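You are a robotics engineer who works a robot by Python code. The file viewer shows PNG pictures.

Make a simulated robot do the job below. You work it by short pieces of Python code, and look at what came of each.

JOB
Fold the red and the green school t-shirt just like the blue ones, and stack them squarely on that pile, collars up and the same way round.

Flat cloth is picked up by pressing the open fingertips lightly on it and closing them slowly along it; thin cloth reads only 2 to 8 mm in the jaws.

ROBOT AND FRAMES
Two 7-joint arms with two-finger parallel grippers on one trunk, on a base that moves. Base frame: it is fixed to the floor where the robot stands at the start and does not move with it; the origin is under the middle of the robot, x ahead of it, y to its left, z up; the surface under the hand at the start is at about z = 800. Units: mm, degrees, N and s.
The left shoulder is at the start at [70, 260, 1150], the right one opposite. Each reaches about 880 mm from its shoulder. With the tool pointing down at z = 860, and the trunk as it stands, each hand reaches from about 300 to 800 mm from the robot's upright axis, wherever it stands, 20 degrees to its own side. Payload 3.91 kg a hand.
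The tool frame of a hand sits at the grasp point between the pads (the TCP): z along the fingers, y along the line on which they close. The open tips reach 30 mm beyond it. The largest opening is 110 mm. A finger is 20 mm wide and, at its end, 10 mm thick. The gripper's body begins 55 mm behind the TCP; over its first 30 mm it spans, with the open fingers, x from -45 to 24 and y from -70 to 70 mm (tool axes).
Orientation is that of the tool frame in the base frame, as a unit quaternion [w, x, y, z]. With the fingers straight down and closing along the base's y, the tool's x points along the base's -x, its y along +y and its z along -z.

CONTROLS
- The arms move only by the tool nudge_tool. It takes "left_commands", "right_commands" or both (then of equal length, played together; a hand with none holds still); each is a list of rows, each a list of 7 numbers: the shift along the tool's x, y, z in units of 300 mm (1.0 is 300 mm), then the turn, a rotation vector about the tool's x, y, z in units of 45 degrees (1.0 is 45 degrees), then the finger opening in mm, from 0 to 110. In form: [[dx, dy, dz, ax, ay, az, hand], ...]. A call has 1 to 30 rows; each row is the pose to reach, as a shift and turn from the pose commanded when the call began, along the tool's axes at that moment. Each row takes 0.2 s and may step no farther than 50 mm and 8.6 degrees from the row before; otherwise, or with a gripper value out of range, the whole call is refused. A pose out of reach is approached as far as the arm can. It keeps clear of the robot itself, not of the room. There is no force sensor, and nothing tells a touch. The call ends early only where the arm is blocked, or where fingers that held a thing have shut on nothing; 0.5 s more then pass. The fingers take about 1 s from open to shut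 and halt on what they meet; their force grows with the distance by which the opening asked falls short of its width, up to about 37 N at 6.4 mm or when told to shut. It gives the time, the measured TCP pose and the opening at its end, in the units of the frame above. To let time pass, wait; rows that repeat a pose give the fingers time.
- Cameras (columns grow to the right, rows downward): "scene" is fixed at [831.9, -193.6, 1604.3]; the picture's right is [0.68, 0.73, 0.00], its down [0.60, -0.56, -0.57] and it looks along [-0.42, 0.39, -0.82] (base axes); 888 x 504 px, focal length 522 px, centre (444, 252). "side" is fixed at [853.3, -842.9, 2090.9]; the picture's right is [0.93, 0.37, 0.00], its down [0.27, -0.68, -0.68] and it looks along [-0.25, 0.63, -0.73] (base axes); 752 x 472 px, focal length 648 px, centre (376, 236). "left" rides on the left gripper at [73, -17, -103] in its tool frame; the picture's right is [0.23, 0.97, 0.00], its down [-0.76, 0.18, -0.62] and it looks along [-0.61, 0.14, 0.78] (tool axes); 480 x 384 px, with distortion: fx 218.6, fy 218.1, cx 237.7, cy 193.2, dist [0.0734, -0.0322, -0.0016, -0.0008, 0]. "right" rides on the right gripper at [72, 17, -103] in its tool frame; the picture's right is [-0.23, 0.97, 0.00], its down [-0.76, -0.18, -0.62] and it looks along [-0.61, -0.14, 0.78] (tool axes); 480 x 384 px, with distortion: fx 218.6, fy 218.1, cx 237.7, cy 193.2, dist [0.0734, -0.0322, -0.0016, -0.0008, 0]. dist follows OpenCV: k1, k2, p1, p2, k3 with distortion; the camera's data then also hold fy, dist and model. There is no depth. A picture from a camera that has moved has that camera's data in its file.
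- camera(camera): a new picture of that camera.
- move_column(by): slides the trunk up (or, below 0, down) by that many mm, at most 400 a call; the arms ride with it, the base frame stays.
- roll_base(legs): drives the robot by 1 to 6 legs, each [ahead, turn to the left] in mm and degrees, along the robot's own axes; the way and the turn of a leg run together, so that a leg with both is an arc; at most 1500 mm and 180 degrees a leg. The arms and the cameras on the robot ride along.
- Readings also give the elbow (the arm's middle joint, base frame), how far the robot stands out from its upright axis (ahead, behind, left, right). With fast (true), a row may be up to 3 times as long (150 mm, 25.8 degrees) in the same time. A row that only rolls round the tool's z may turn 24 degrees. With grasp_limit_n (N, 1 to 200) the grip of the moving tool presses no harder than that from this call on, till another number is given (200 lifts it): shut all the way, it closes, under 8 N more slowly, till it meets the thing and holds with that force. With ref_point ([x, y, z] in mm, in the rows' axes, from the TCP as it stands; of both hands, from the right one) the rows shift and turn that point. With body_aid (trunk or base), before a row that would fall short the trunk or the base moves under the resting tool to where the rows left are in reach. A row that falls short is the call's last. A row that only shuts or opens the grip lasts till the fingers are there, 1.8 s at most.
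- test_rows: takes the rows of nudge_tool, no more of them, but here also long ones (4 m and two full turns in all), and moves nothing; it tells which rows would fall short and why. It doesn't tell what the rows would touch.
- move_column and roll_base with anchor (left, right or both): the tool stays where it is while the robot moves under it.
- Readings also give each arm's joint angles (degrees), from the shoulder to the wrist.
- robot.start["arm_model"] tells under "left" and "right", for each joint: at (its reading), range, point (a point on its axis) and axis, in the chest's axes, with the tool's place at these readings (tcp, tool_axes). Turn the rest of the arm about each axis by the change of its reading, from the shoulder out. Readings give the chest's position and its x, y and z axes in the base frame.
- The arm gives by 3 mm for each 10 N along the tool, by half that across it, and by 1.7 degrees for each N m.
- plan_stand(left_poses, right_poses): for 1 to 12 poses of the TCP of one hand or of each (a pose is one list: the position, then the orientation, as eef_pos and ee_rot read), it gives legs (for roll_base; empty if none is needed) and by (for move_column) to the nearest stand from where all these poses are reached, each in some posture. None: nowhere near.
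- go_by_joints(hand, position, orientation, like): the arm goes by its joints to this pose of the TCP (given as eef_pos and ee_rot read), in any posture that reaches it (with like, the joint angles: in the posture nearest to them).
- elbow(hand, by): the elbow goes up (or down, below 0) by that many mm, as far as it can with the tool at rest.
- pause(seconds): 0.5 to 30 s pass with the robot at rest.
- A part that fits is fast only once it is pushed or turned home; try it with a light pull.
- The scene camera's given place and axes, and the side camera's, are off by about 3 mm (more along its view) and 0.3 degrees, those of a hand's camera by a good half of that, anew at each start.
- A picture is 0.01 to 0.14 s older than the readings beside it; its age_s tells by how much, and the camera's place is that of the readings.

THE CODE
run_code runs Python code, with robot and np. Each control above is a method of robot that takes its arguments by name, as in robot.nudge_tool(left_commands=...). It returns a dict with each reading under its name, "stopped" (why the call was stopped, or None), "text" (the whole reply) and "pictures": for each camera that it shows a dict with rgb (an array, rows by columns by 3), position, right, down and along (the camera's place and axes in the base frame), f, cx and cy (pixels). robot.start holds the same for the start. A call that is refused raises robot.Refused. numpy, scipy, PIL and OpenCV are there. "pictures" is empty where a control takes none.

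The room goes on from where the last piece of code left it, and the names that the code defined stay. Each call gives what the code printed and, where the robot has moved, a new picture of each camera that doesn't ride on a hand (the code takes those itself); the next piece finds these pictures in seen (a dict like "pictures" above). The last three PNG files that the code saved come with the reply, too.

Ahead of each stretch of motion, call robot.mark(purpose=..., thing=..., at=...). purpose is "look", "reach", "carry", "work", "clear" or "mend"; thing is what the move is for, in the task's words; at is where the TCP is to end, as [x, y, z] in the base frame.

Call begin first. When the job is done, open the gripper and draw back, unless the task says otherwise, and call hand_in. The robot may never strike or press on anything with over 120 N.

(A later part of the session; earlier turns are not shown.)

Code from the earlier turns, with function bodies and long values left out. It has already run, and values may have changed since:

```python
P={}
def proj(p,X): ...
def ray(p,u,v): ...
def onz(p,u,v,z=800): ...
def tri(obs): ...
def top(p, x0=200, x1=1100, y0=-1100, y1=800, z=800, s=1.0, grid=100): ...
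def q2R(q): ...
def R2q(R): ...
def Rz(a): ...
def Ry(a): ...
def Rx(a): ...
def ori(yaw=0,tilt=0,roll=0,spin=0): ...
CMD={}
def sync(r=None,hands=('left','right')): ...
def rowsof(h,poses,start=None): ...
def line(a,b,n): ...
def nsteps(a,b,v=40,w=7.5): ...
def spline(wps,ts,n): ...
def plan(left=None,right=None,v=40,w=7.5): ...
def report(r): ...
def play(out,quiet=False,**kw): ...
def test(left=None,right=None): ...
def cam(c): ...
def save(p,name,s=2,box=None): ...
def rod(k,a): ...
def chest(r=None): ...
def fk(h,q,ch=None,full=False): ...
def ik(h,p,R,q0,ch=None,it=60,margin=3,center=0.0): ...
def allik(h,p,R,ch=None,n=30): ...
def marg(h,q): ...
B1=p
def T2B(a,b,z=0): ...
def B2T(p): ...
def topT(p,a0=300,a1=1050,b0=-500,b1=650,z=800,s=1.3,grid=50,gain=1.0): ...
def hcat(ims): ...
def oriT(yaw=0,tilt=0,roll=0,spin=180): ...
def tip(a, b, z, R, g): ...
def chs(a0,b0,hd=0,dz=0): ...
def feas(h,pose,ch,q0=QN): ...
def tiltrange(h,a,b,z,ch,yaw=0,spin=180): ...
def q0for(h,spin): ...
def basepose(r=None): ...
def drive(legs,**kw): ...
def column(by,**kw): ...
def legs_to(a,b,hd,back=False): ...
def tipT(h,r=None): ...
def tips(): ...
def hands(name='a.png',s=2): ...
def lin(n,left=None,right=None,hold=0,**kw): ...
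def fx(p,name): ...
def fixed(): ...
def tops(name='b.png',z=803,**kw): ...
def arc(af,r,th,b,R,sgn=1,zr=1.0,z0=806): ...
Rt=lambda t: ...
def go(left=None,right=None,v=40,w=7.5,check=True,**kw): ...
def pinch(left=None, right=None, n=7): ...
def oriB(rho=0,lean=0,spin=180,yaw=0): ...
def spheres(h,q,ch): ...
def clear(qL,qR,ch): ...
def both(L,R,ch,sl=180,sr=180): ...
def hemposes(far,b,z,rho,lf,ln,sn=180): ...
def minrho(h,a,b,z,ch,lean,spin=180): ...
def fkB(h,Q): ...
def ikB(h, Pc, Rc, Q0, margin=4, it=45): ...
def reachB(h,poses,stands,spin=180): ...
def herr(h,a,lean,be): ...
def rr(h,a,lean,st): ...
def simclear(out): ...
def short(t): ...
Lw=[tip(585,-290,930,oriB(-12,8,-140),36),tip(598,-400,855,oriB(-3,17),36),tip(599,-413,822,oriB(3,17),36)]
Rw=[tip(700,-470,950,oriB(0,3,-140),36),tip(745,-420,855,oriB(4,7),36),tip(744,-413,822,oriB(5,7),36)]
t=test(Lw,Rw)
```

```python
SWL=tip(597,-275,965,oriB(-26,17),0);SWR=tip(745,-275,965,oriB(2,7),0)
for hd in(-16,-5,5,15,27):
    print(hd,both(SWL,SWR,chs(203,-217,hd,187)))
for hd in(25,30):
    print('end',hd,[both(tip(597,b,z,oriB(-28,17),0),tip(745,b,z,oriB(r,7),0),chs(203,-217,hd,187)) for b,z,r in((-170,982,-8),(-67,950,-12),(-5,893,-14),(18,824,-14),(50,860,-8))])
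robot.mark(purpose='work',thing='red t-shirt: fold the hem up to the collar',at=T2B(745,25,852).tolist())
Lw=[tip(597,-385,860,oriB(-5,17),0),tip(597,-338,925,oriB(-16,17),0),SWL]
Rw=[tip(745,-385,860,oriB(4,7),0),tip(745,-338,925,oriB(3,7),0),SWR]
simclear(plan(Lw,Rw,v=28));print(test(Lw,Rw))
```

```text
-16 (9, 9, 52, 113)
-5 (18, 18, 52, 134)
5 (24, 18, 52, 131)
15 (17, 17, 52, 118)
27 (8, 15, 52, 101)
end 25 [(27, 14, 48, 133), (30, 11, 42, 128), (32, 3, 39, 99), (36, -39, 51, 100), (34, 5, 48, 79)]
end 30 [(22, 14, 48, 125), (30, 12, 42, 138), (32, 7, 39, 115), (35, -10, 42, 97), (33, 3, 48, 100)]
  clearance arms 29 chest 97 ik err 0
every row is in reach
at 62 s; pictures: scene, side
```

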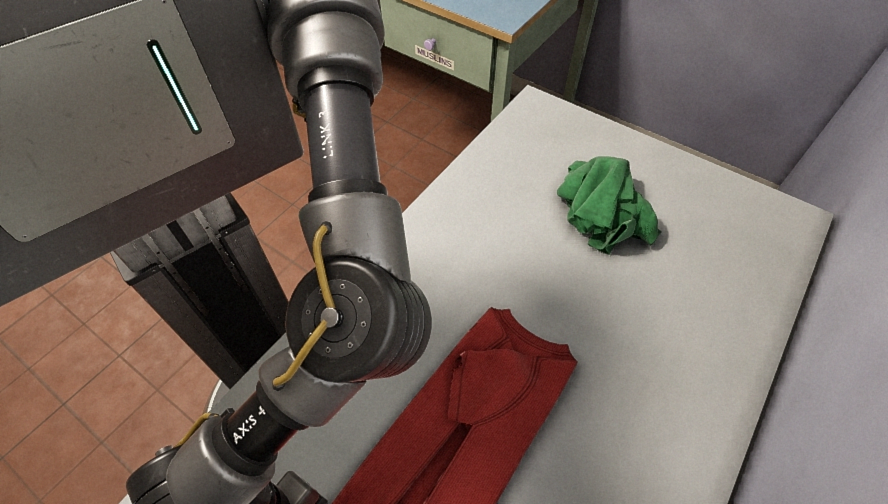

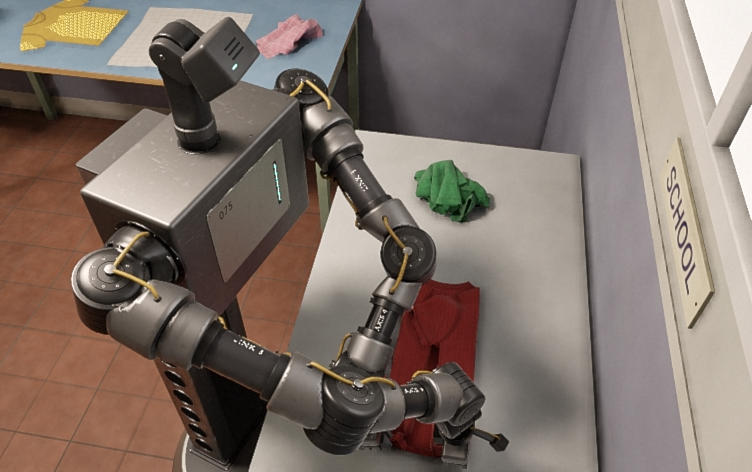

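```python
go(Lw,Rw,v=28);tips()
hands()
for a0,hd in((235,25),(235,28),(255,25),(255,28),(275,25)):
    ch=chs(a0,-213,hd,187)
    print(a0,hd,both(SWL,SWR,ch),[both(tip(597,b,z,oriB(-28,17),0),tip(745,b,z,oriB(r,7),0),ch) for b,z,r in((-170,982,-8),(-5,893,-14),(18,824,-14),(18,824,-20))])
```

```text
t=64.8 stopped=None
  left [ 627.7 -141.2  990.6] err [-0.8 -0.2 -0.2] 0.2deg w=4.5 q=[86, 13, -115, 135, -68, -52, 47]
  right [ 780.1 -124.4  995. ] err [-1.2 -0.3  0.2] 0.4deg w=5.9 q=[88, -15, -105, 64, -71, -1, -27]
  tips [[596.3, -275.0, 964.8], [743.8, -274.9, 965.3]]
235 25 (9, 15, 52, 103) [(26, 15, 48, 132), (32, 5, 39, 105), (36, 6, 39, 68), (36, 3, 31, 64)]
235 28 (7, 14, 52, 99) [(24, 14, 48, 128), (32, 8, 39, 113), (35, 9, 39, 72), (35, -40, 50, 101)]
255 25 (8, 15, 52, 94) [(22, 15, 48, 132), (28, 6, 39, 106), (36, 5, 39, 63), (36, 3, 31, 59)]
255 28 (6, 12, 52, 89) [(24, 15, 48, 128), (31, 8, 39, 113), (36, 8, 39, 71), (36, -27, 37, 87)]
275 25 (7, 11, 52, 76) [(18, 15, 48, 123), (25, 5, 39, 107), (36, 5, 39, 53), (36, -38, 44, 87)]
at 66 s; pictures: scene, side, a.png
```

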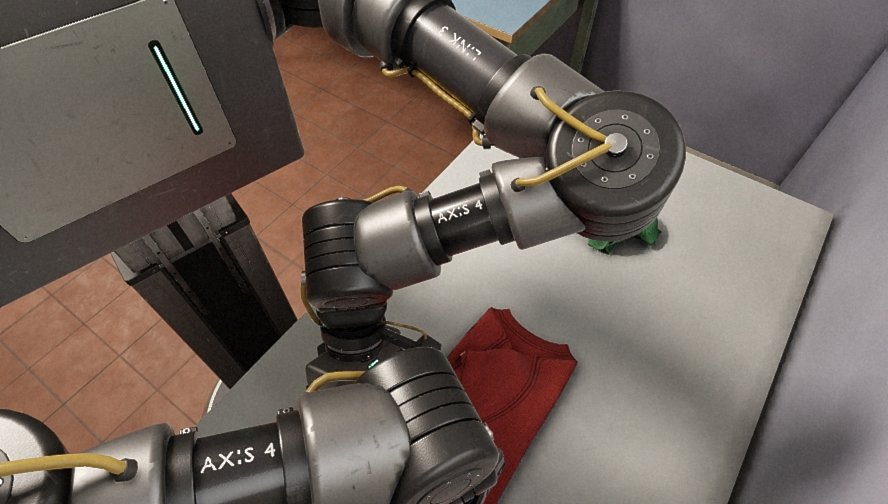

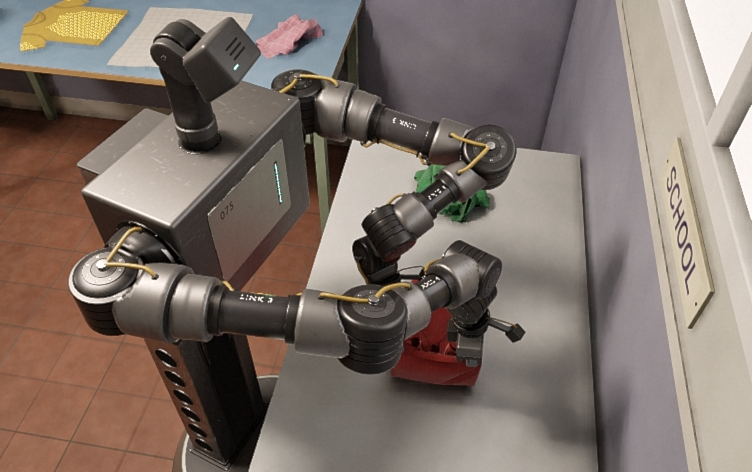

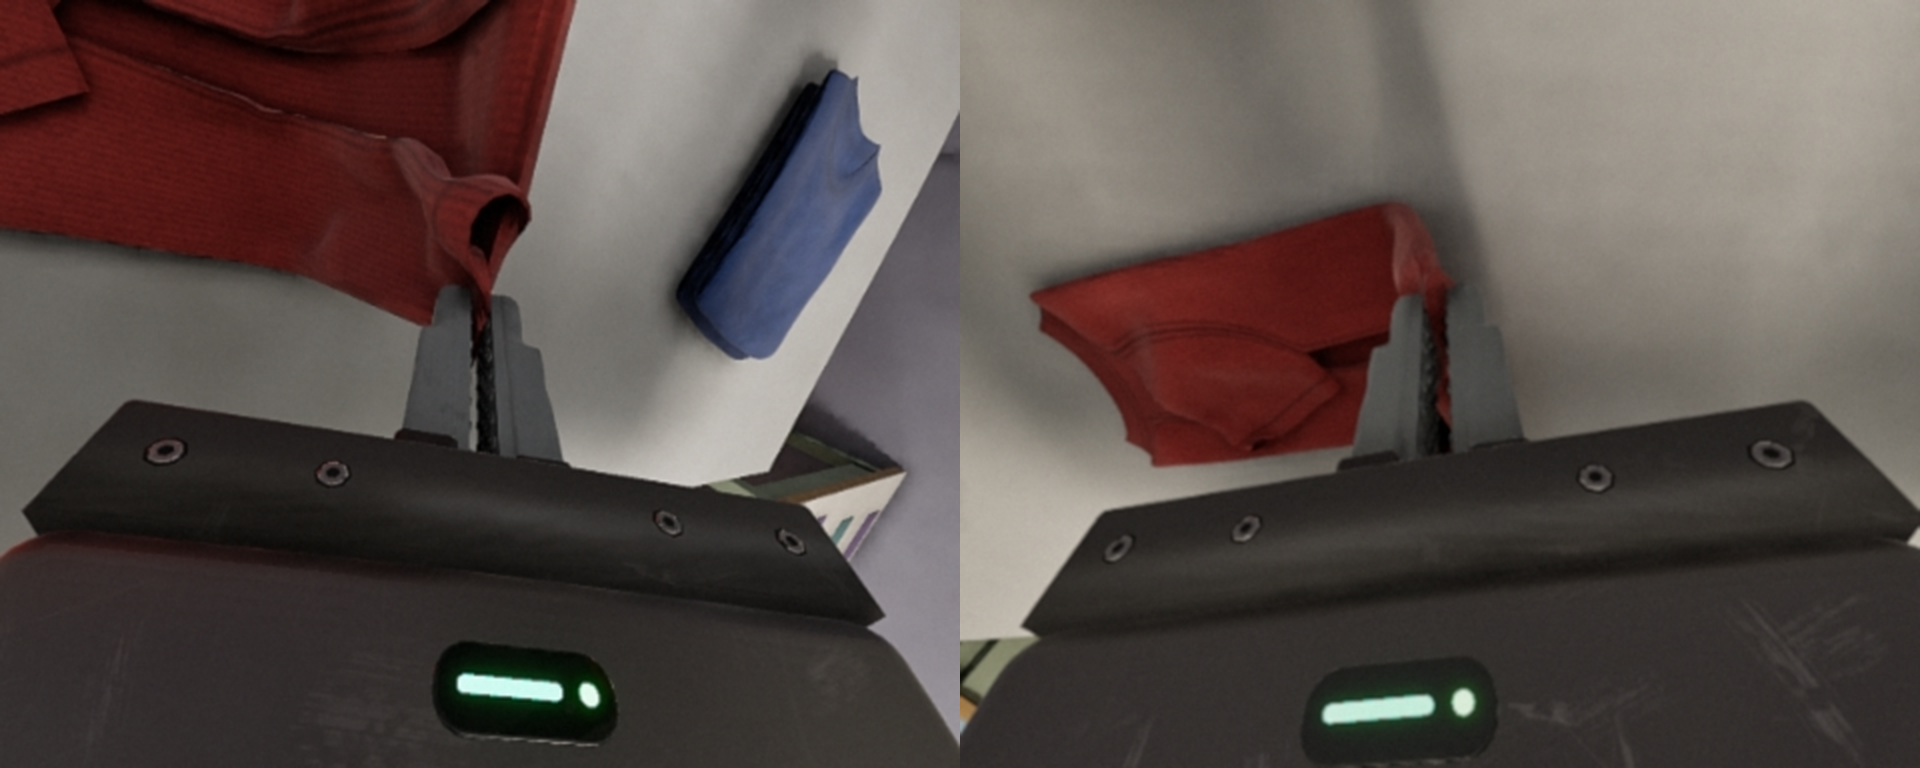

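```python
B3=P['left']
drive([[35,45]],anchor='both');tips()
hands()
save(B3,'b.png',7,(325,25,455,190))
```

```text
t=74.1 stopped=None
  left [ 627.5 -148.8  990.6] err [0. 0. 0.] 0.0deg w=4.5 q=[79, -18, -105, 104, -54, -31, -2]
  right [ 780.6 -135.4  994.8] err [0. 0. 0.] 0.0deg w=5.9 q=[87, 46, -105, 128, -78, -20, 19]
  base [ 232.9 -215.8   27.3] [272.4, -164.8, 1337.1]
  tips [[594.4, -282.5, 964.8], [742.0, -286.0, 965.0]]
at 74 s; pictures: scene, side, a.png, b.png
```

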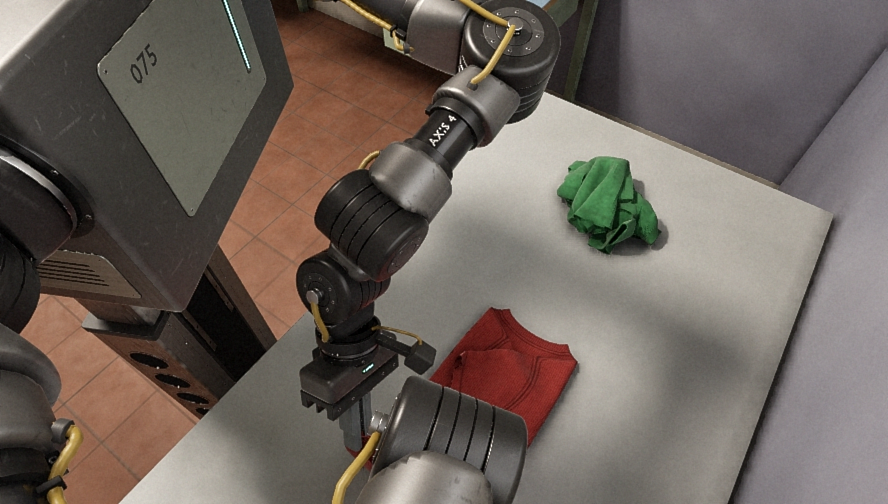

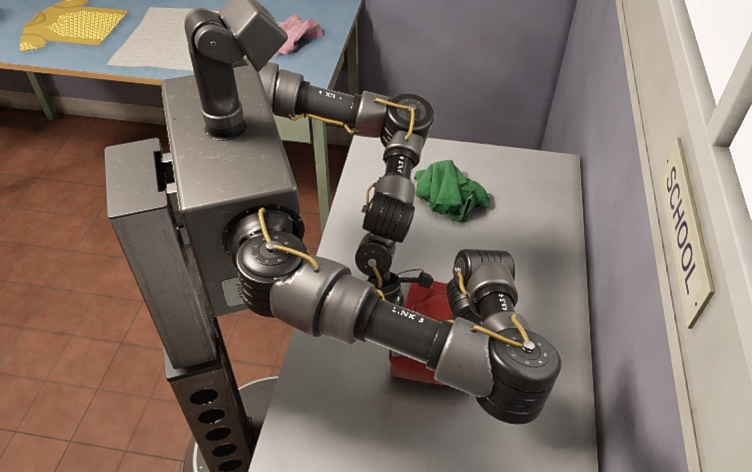

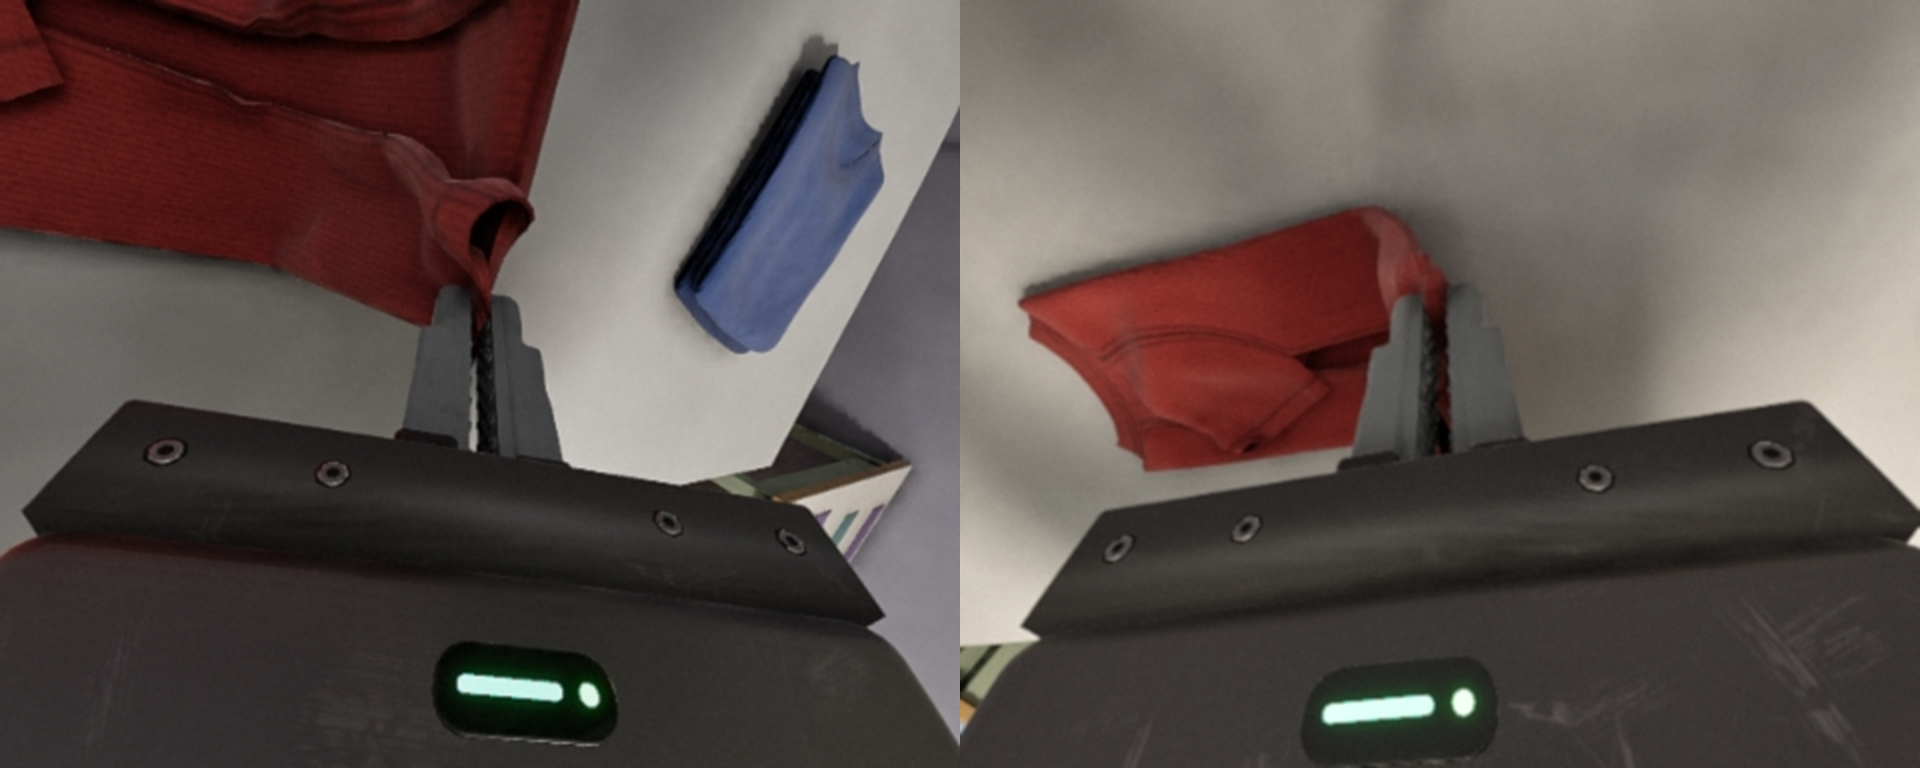

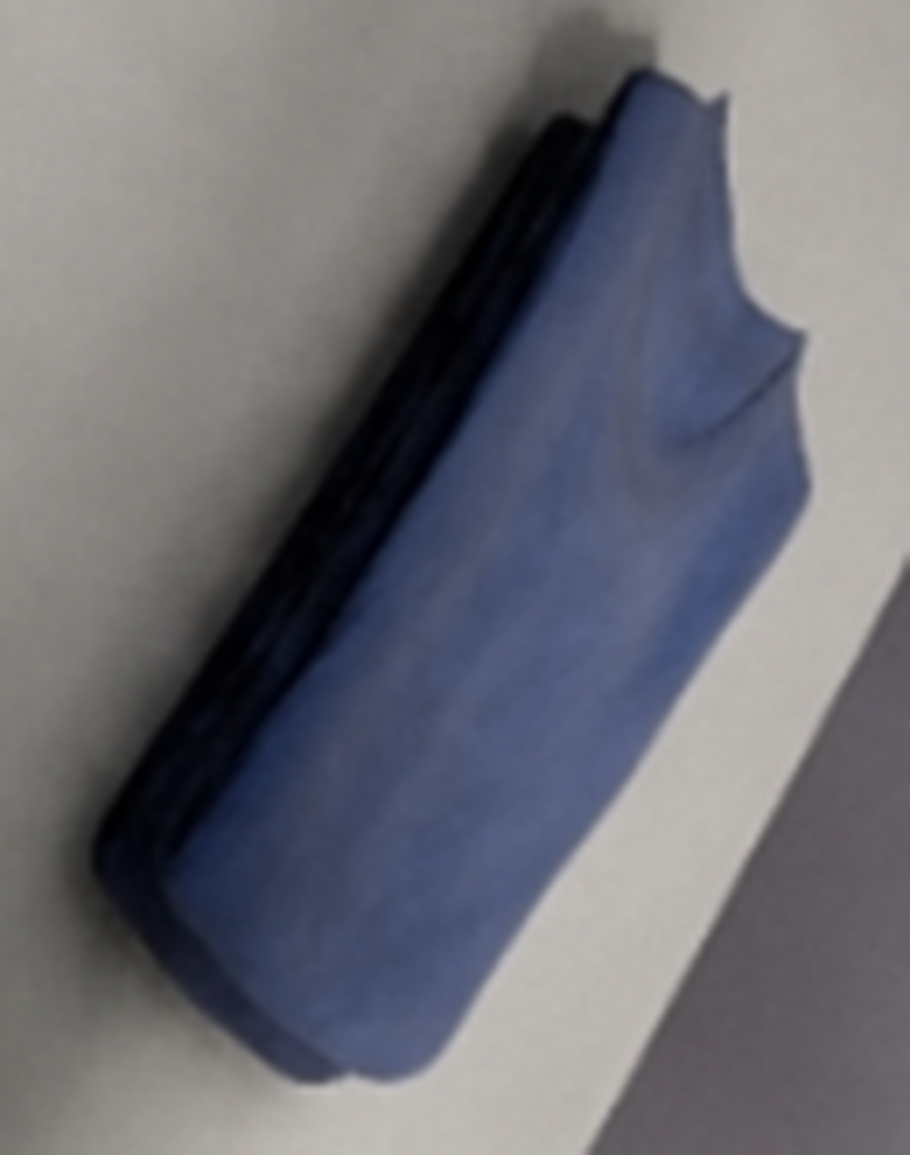

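```python
u1=lambda x,y:(B1,180+x/7-.5,55+y/7-.5);u3=lambda x,y:(B3,325+x/7-.5,25+y/7-.5)
PB={}
for nm,a,b in(('collarL',(1173,275),(727,93)),('collarR',(1022,686),(806,333)),('shL',(1152,92),(648,70)),('shR',(925,825),(810,490)),('foldL',(140,238),(168,880)),('foldR',(240,960),(405,1078)),('neck',(845,570),(650,505))):
    X,e=tri([u1(*a),u3(*b)]);PB[nm]=B2T(X);print(nm,B2T(X).round(0),e)
Lw=[tip(597,b,z,oriB(-28,17),0) for b,z in((-170,982),(-67,950),(-8,893),(16,835))]
Rw=[tip(745,b,z,oriB(r,7),0) for b,z,r in((-170,982,-8),(-67,950,-12),(-8,893,-14),(16,835,-15))]
simclear(plan(Lw,Rw,v=28));print(test(Lw,Rw))
```

```text
collarL [ 815. -707.  826.] [array([-1.5,  0.1]), array([ 1.4, -1.2])]
collarR [ 787. -824.  818.] [array([-0.4,  0. ]), array([ 0.5, -0.4])]
shL [ 805. -662.  829.] [array([-1. ,  0.1]), array([ 0.9, -0.8])]
shR [ 749. -852.  828.] [array([-0.8,  0. ]), array([ 0.8, -0.7])]
foldL [ 600. -603.  830.] [array([-1. ,  0.3]), array([ 0.4, -0.7])]
foldR [ 545. -792.  823.] [array([-1. ,  0.4]), array([ 0.5, -0.9])]
neck [ 723. -735.  840.] [array([-2.1,  0.2]), array([ 1.8, -1.6])]
  clearance arms 37 chest 87 ik err 0
right hand would fall short: row 4 (row 4: joint 2 at its end (1 is at the shoulder); short by 12.0 mm and 0.0 degrees; the last pose is in reach with the trunk moved by -100.0 mm; with body_aid the robot looks for a place from which the rows are in reach)
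at 74 s; pictures: scene, side
```

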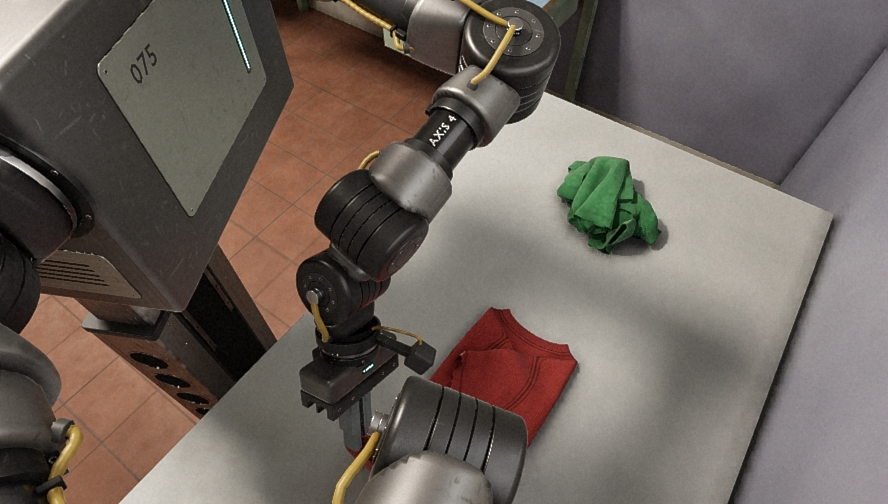

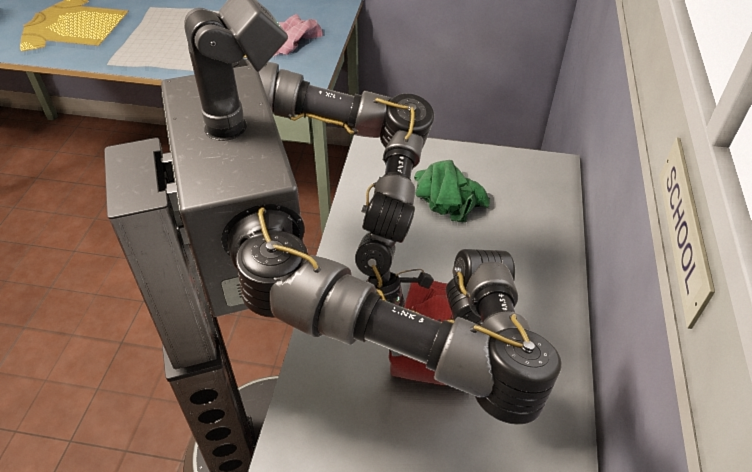

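```python
for lf,r in((12,-14),(14,-12),(12,-9),(14,-8)):
    Lw=[tip(597,b,z,oriB(-28,l),0) for b,z,l in((-170,982,18),(-67,950,20),(-8,893,21),(17,826,21))]
    Rw=[tip(745,b,z,oriB(rr_,l),0) for b,z,rr_,l in((-170,982,-6,9),(-67,950,r+2,lf),(-8,893,r,lf),(17,826,r,lf))]
    t=test(Lw,Rw);print(lf,r,short(t))
    if 'every row' in t:
        simclear(plan(Lw,Rw,v=28));break
go(Lw,Rw,v=[30,30,28,20]);tips()
hands();tops()
```

```text
12 -14 row 4: joint 2 at its end (1 is at the shoulder); short by 5.0 mm and 0.0 degrees; the last pos
14 -12 ok
  clearance arms 33 chest 90 ik err 0
t=78.3 stopped=None
  left [570.3 144.7 851.6] err [ 1.6 -0.7  0.9] 0.1deg w=4.5 q=[63, 29, -110, 102, -25, -20, -57]
  right [720.3 167.7 854.5] err [ 1.7 -0.7  0. ] 0.4deg w=4.9 q=[74, -21, -129, 39, -70, 1, 4]
  tips [[598.4, 15.9, 826.9], [746.5, 16.1, 826.0]]
at 82 s; pictures: scene, side, a.png, b.png
```

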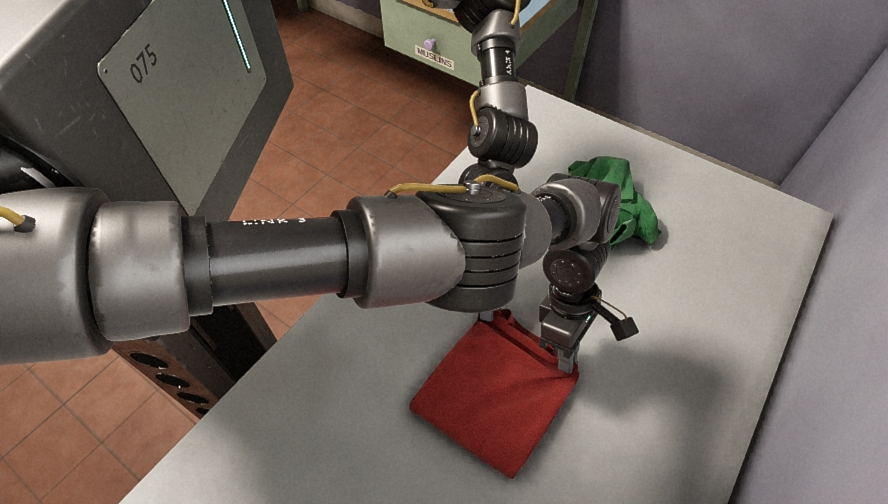

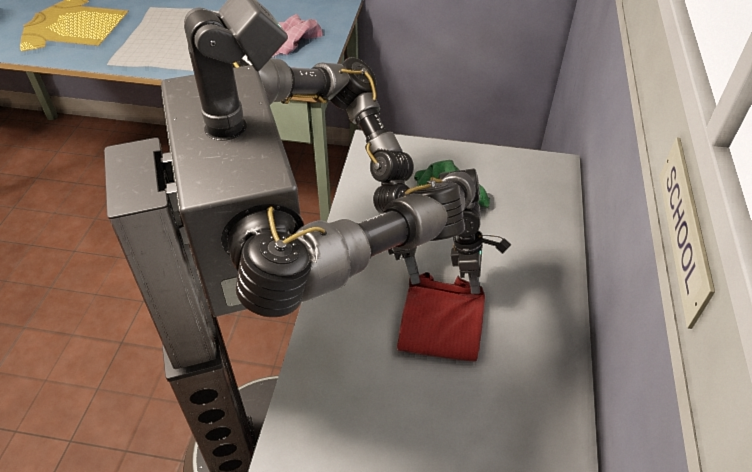

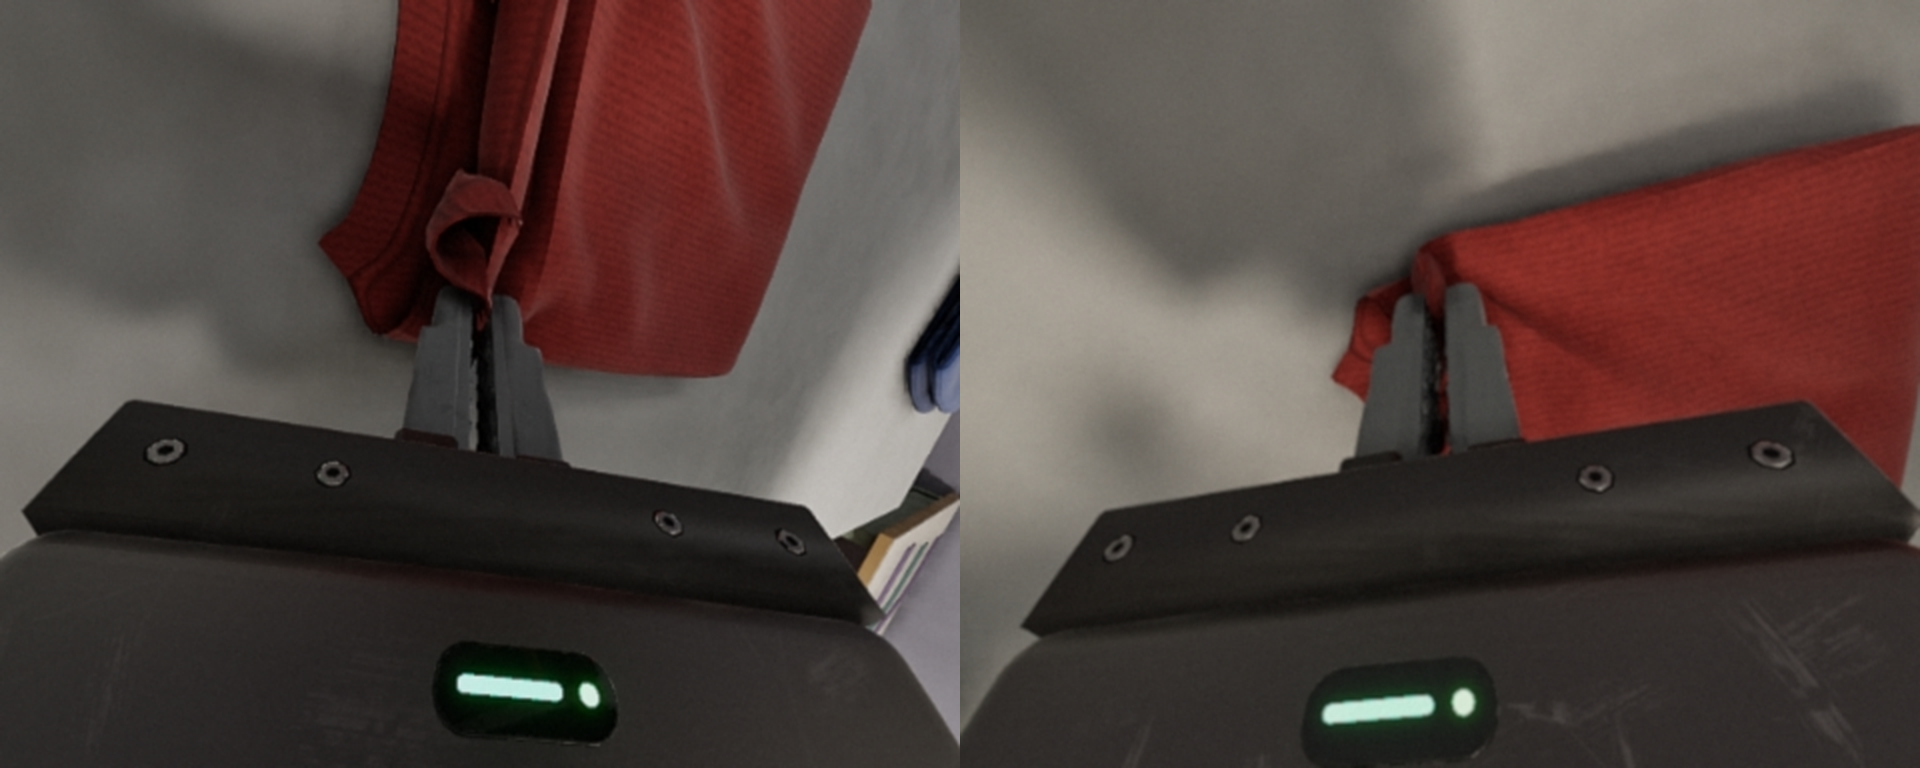

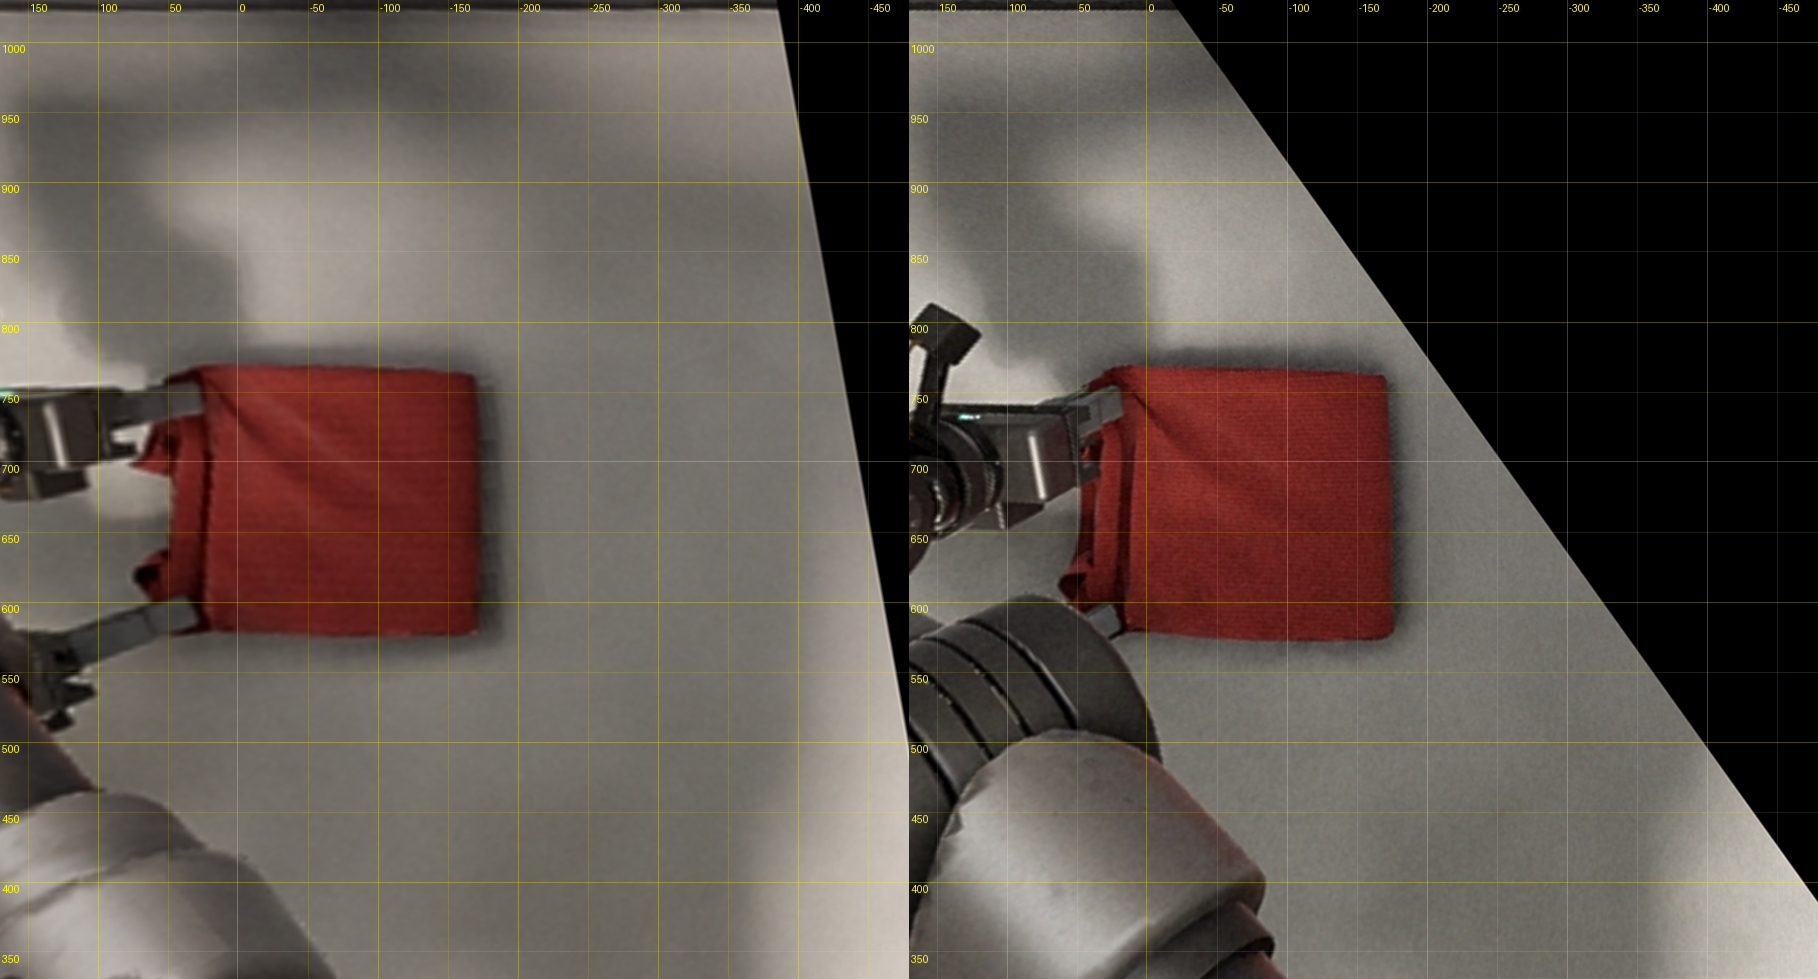

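```python
robot.mark(purpose='clear',thing='red t-shirt',at=T2B(740,50,930).tolist())
go([tip(595,16,820,oriB(-28,21),0)],[tip(739,16,819,oriB(-11,14),0)],v=5)
lin(3,left=tip(595,18,824,oriB(-28,21),28),right=tip(739,18,821,oriB(-10,14),28),hold=1)
Lw=[tip(595,48,832,oriB(-22,21),32),tip(590,62,880,oriB(-15,20),36),tip(585,40,930,oriB(-10,18),40)]
Rw=[tip(739,48,828,oriB(-2,14),32),tip(742,58,880,oriB(2,12),36),tip(748,30,930,oriB(4,8),40)]
go(Lw,Rw,v=[15,25,30]);tips()
hands();tops()
```

```text
t=82.4 stopped=None
  left [568.6 143.2 845.6] err [ 1.6 -0.9  0.9] 0.1deg w=4.5 q=[62, 28, -110, 102, -25, -20, -58]
  right [715.3 165.2 847.9] err [ 2.3 -0.6  0.3] 0.3deg w=4.9 q=[73, -19, -124, 40, -71, -4, 3]
t=83.4 stopped=None
  left [567.6 145.5 849. ] err [ 1.  -0.5  0.3] 0.1deg w=27.6 q=[63, 29, -110, 102, -25, -20, -58]
  right [714.4 166.8 849.6] err [ 1.7 -0.4 -0.1] 0.3deg w=27.6 q=[73, -18, -124, 42, -70, -5, 4]
t=86.1 stopped=None
  left [557.3 155.7 958.7] err [ 1.8 -2.2  0.6] 0.1deg w=39.5 q=[83, 21, -110, 120, -56, -30, -25]
  right [725.9 172.7 959.6] err [ 2.3 -1.7 -0. ] 0.1deg w=39.9 q=[86, 0, -108, 74, -69, -8, 13]
  tips [[586.3, 37.5, 930.6], [750.0, 27.8, 930.0]]
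at 86 s; pictures: scene, side, a.png, b.png
```

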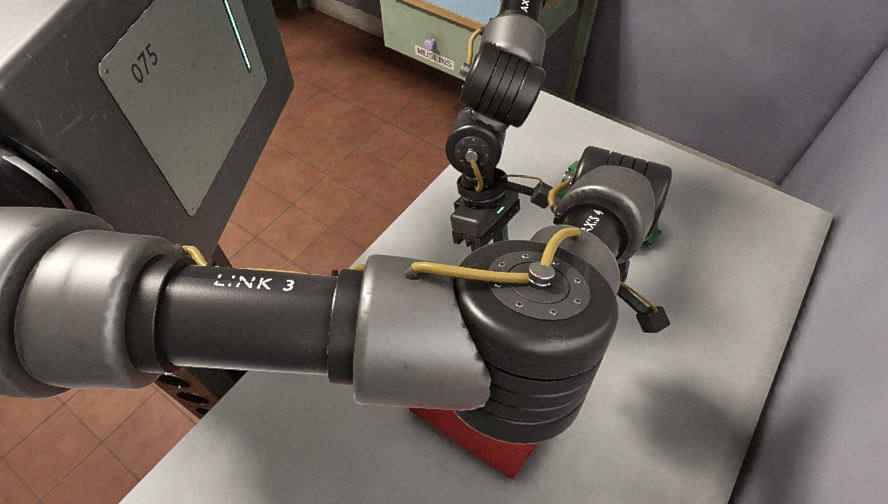

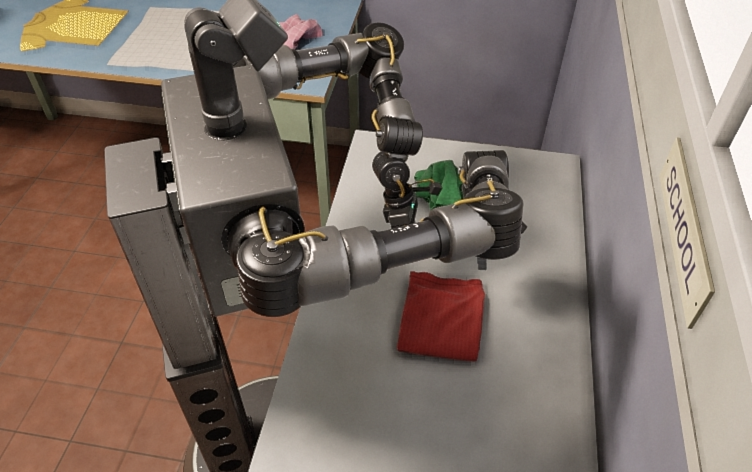

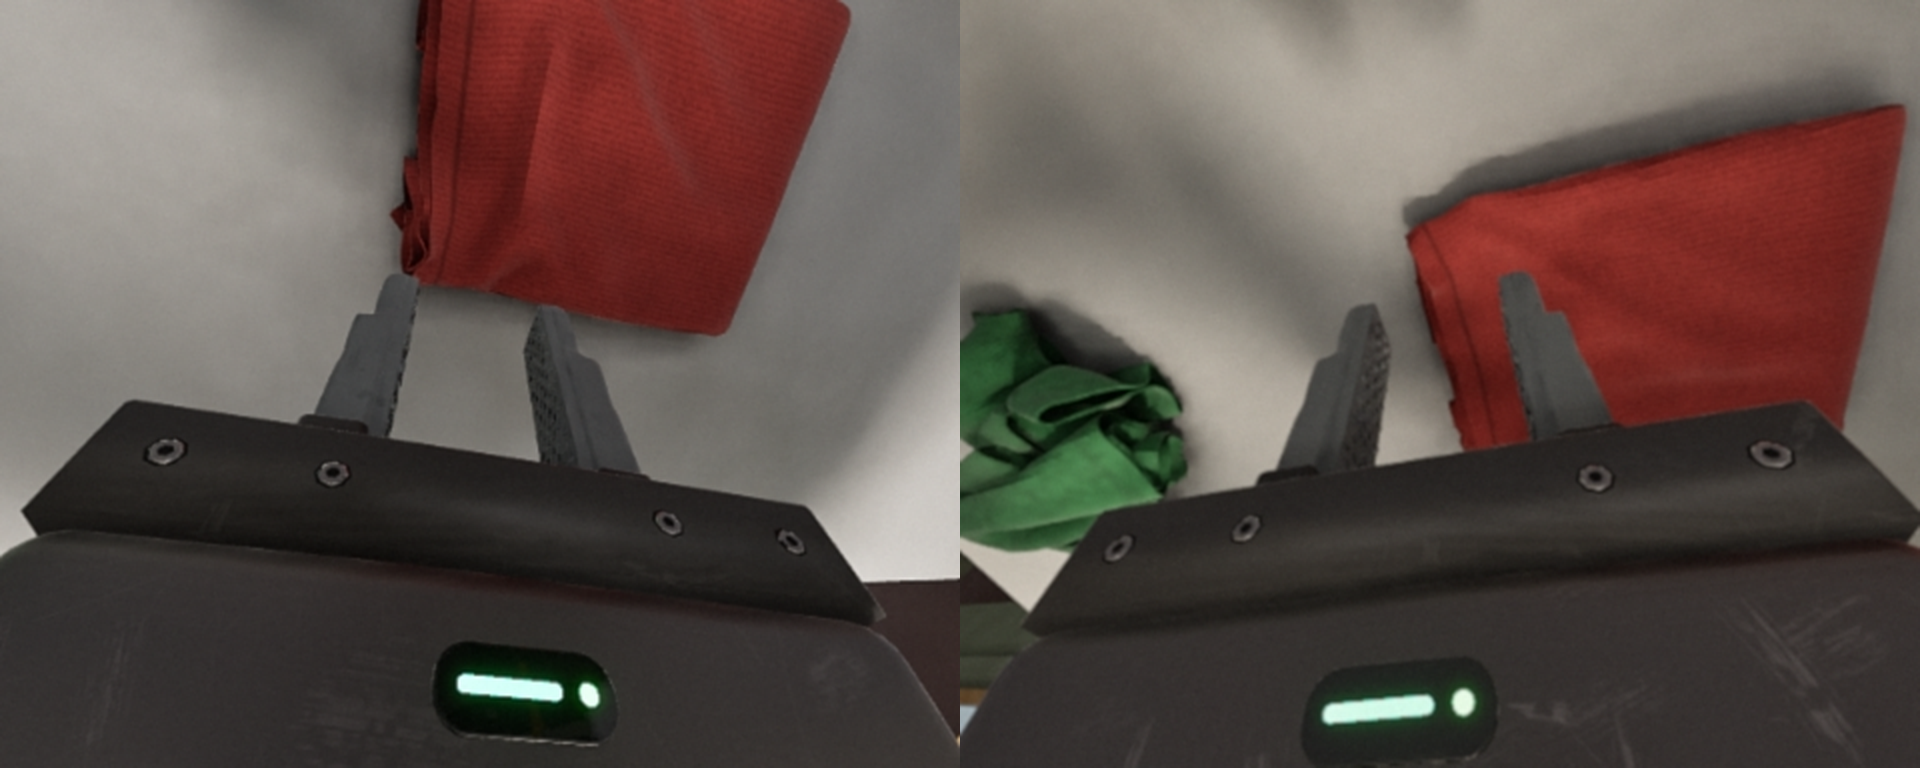

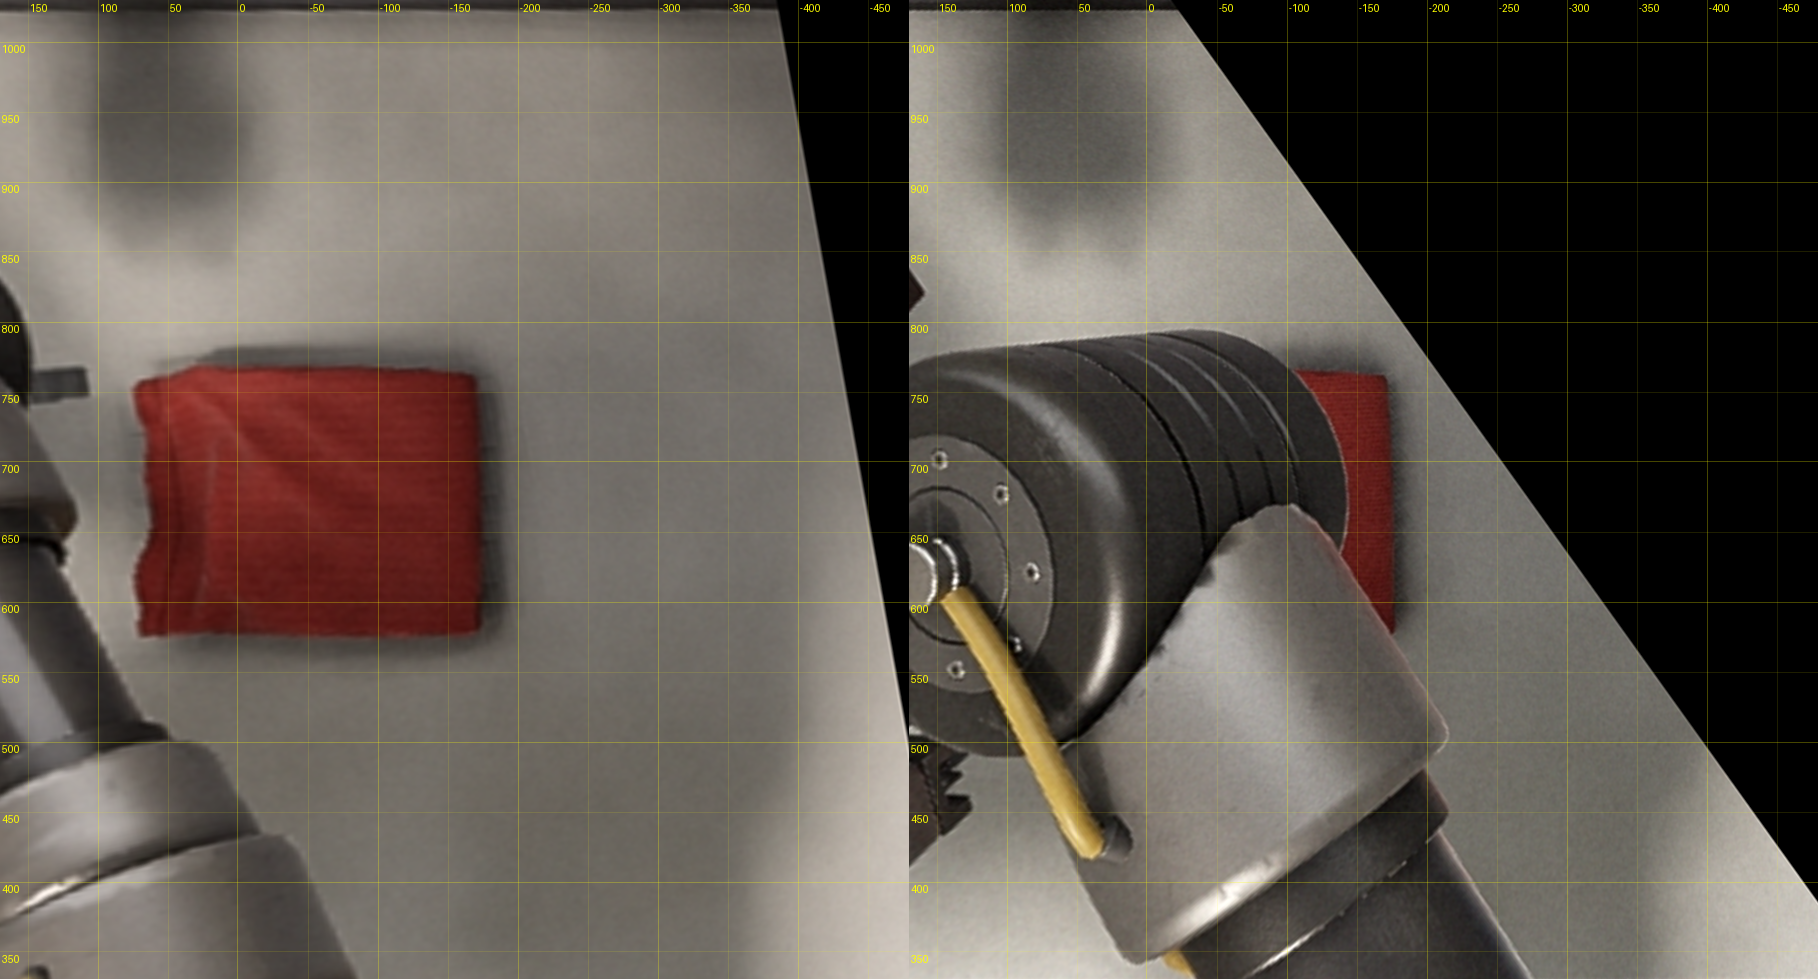

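```python
pathb=[(-160,802),(-140,900),(-100,1000),(-90,1080)]
rhos=np.arange(-30,36,5)
for hd in(0,7,14,20):
    st=(233,-216,hd,187)
    print(hd,'L',rr('left',742,-8,st),'| L0',rr('left',742,0,st));print(hd,'R',rr('right',595,17,st))
PH=-16.3;PF=np.array([568,-696.]);pu=np.array([np.cos(np.radians(PH)),np.sin(np.radians(PH))]);pv=np.array([-pu[1],pu[0]])
def pilepose(s,z,rho,lf,ln,half=73.5,g=0,off=0,dh=0):
    c=PF+s*pu+off*pv
    return tip(*(c+half*pv),z,oriB(rho,lf,180,PH+90+dh),g),tip(*(c-half*pv),z,oriB(rho,ln,180,PH+90+dh),g)
keys=[(290,1080,-10),(240,1035,-15),(150,980,-22),(80,920,-32),(32,855,-40),(-10,900,-35)]
for lf,ln in((-8,17),(0,17),(-15,17)):
  for D in(400,450,500,550):
    for off in(0,60,120):
        c=PF-D*pu+off*pv;st=(c[0],c[1],PH-off/12,187)
        ps=[pilepose(s,z,r,lf,ln) for s,z,r in keys]
        _,eL=reachB('left',[p[0] for p in ps],[st],-90);_,eR=reachB('right',[p[1] for p in ps],[st],-90)
        print((lf,ln),D,off,np.round(st[:3]),eL[0].round().astype(int),eR[0].round().astype(int))
```

```text
0 L -30..15  -30..25  -30..30  -30..35  | L0 -30..20  -30..25  -30..35  -30..35 
0 R  -5..35    5..35   10..35   10..35 
7 L -30..15  -30..10  -30..20  -30..25  | L0 -30..25  -30..15  -30..25  -30..25 
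7 R  -5..35    0..35    5..35    5..35 
14 L -30..-10 -30..0   -30..10  -30..10  | L0 -30..5   -30..5   -30..15  -30..15 
14 R -15..35   -5..35    0..35   -5..35 
20 L -30..-30 -30..-15 -30..0   -30..0   | L0 -30..-15 -30..-5  -30..5   -30..10 
20 R -20..35  -15..35  -10..35  -10..25 
(-8, 17) 400 0 [ 184. -584.  -16.] [0 0 0 0 0 4] [0 0 0 0 0 0]
(-8, 17) 400 60 [ 201. -526.  -21.] [ 0  0  0  0  0 11] [0 0 0 0 0 0]
(-8, 17) 400 120 [ 218. -469.  -26.] [ 0  0  0  0  2 17] [0 0 0 0 0 0]
(-8, 17) 450 0 [ 136. -570.  -16.] [0 0 0 0 0 0] [0 0 0 0 0 0]
(-8, 17) 450 60 [ 153. -512.  -21.] [0 0 0 0 0 0] [0 0 0 0 0 0]
(-8, 17) 450 120 [ 170. -455.  -26.] [0 0 0 0 0 0] [13  0  0  0  0  0]
(-8, 17) 500 0 [  88. -556.  -16.] [48  0  0  0  0  0] [29  0  0  0  0  0]
(-8, 17) 500 60 [ 105. -498.  -21.] [37  0  0  0  0  0] [50  0  0  0  0  0]
(-8, 17) 500 120 [ 122. -440.  -26.] [34  0  0  0  0  0] [73  0  0  0  0  0]
(-8, 17) 550 0 [  40. -542.  -16.] [106  24   0   0   0   0] [83  7  0  0  0  0]
(-8, 17) 550 60 [  57. -484.  -21.] [82 16  0  0  0  0] [102  26   0   0   0   0]
(-8, 17) 550 120 [  74. -426.  -26.] [89 14  0  0  0  0] [129  48   0   0   0   0]
(0, 17) 400 0 [ 184. -584.  -16.] [ 0  0  0  0  4 13] [0 0 0 0 0 0]
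(0, 17) 400 60 [ 201. -526.  -21.] [ 0  0  0  0 10 23] [0 0 0 0 0 0]
(0, 17) 400 120 [ 218. -469.  -26.] [ 0  0  0  0 17 30] [0 0 0 0 0 0]
(0, 17) 450 0 [ 136. -570.  -16.] [10  0  0  0  0  0] [0 0 0 0 0 0]
(0, 17) 450 60 [ 153. -512.  -21.] [5 0 0 0 0 0] [0 0 0 0 0 0]
(0, 17) 450 120 [ 170. -455.  -26.] [9 0 0 0 0 3] [13  0  0  0  0  0]
(0, 17) 500 0 [  88. -556.  -16.] [59  0  0  0  0  0] [29  0  0  0  0  0]
(0, 17) 500 60 [ 105. -498.  -21.] [54  0  0  0  0  0] [50  0  0  0  0  0]
(0, 17) 500 120 [ 122. -440.  -26.] [55  0  0  0  0  0] [73  0  0  0  0  0]
(0, 17) 550 0 [  40. -542.  -16.] [97 39  0  0  0  0] [83  7  0  0  0  0]
(0, 17) 550 60 [  57. -484.  -21.] [115  36   0   0   0   0] [102  26   0   0   0   0]
(0, 17) 550 120 [  74. -426.  -26.] [108  36   0   0   0   0] [129  48   0   0   0   0]
(-15, 17) 400 0 [ 184. -584.  -16.] [0 0 0 0 0 0] [0 0 0 0 0 0]
(-15, 17) 400 60 [ 201. -526.  -21.] [0 0 0 0 0 3] [0 0 0 0 0 0]
(-15, 17) 400 120 [ 218. -469.  -26.] [0 0 0 0 0 8] [0 0 0 0 0 0]
(-15, 17) 450 0 [ 136. -570.  -16.] [0 0 0 0 0 0] [0 0 0 0 0 0]
(-15, 17) 450 60 [ 153. -512.  -21.] [0 0 0 0 0 0] [0 0 0 0 0 0]
(-15, 17) 450 120 [ 170. -455.  -26.] [0 0 0 0 0 0] [13  0  0  0  0  0]
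(-15, 17) 500 0 [  88. -556.  -16.] [34  0  0  0  0  0] [29  0  0  0  0  0]
(-15, 17) 500 60 [ 105. -498.  -21.] [22  0  0  0  0  0] [50  0  0  0  0  0]
(-15, 17) 500 120 [ 122. -440.  -26.] [16  0  0  0  0  0] [73  0  0  0  0  0]
(-15, 17) 550 0 [  40. -542.  -16.] [91 11  0  0  0  0] [83  7  0  0  0  0]
(-15, 17) 550 60 [  57. -484.  -21.] [77  0  0  0  0  0] [102  26   0   0   0   0]
(-15, 17) 550 120 [  74. -426.  -26.] [70  0  0  0  0  0] [129  48   0   0   0   0]
at 86 s; pictures: none, as the robot has not moved
```

```python
robot.mark(purpose='reach',thing='folded red t-shirt, corners of the fold',at=T2B(742,-160,834).tolist())
drive([[0,-22]]);tips()
Lw=[tip(655,-60,935,oriB(-12,10,180,-15),44),tip(715,-55,925,oriB(-5,0,180,-5),44),tip(742,-125,880,oriB(5,-8),44),tip(742,-160,835,oriB(9,-8),44)]
Rw=[tip(735,-290,930,oriB(10,10,180,-15),44),tip(630,-290,915,oriB(14,15,180,-5),44),tip(598,-205,875,oriB(14,17),44),tip(598,-160,835,oriB(12,17),44)]
simclear(plan(Lw,Rw));print(test(Lw,Rw))
```

```text
t=88.1 stopped=None
  left [655.7  26.  959. ] err [0. 0. 0.] 0.0deg w=39.5 q=[83, 21, -110, 120, -56, -30, -25]
  right [819.2 -21.  959.7] err [0. 0. 0.] 0.0deg w=39.9 q=[86, 0, -108, 74, -69, -8, 13]
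  base [ 233.7 -213.9    5.3] [272.6, -165.7, 1336.9]
  tips [[654.6, -112.1, 930.9], [803.6, -182.1, 930.1]]
  clearance arms 59 chest 97 ik err 0
every row is in reach
at 88 s; pictures: scene, side
```

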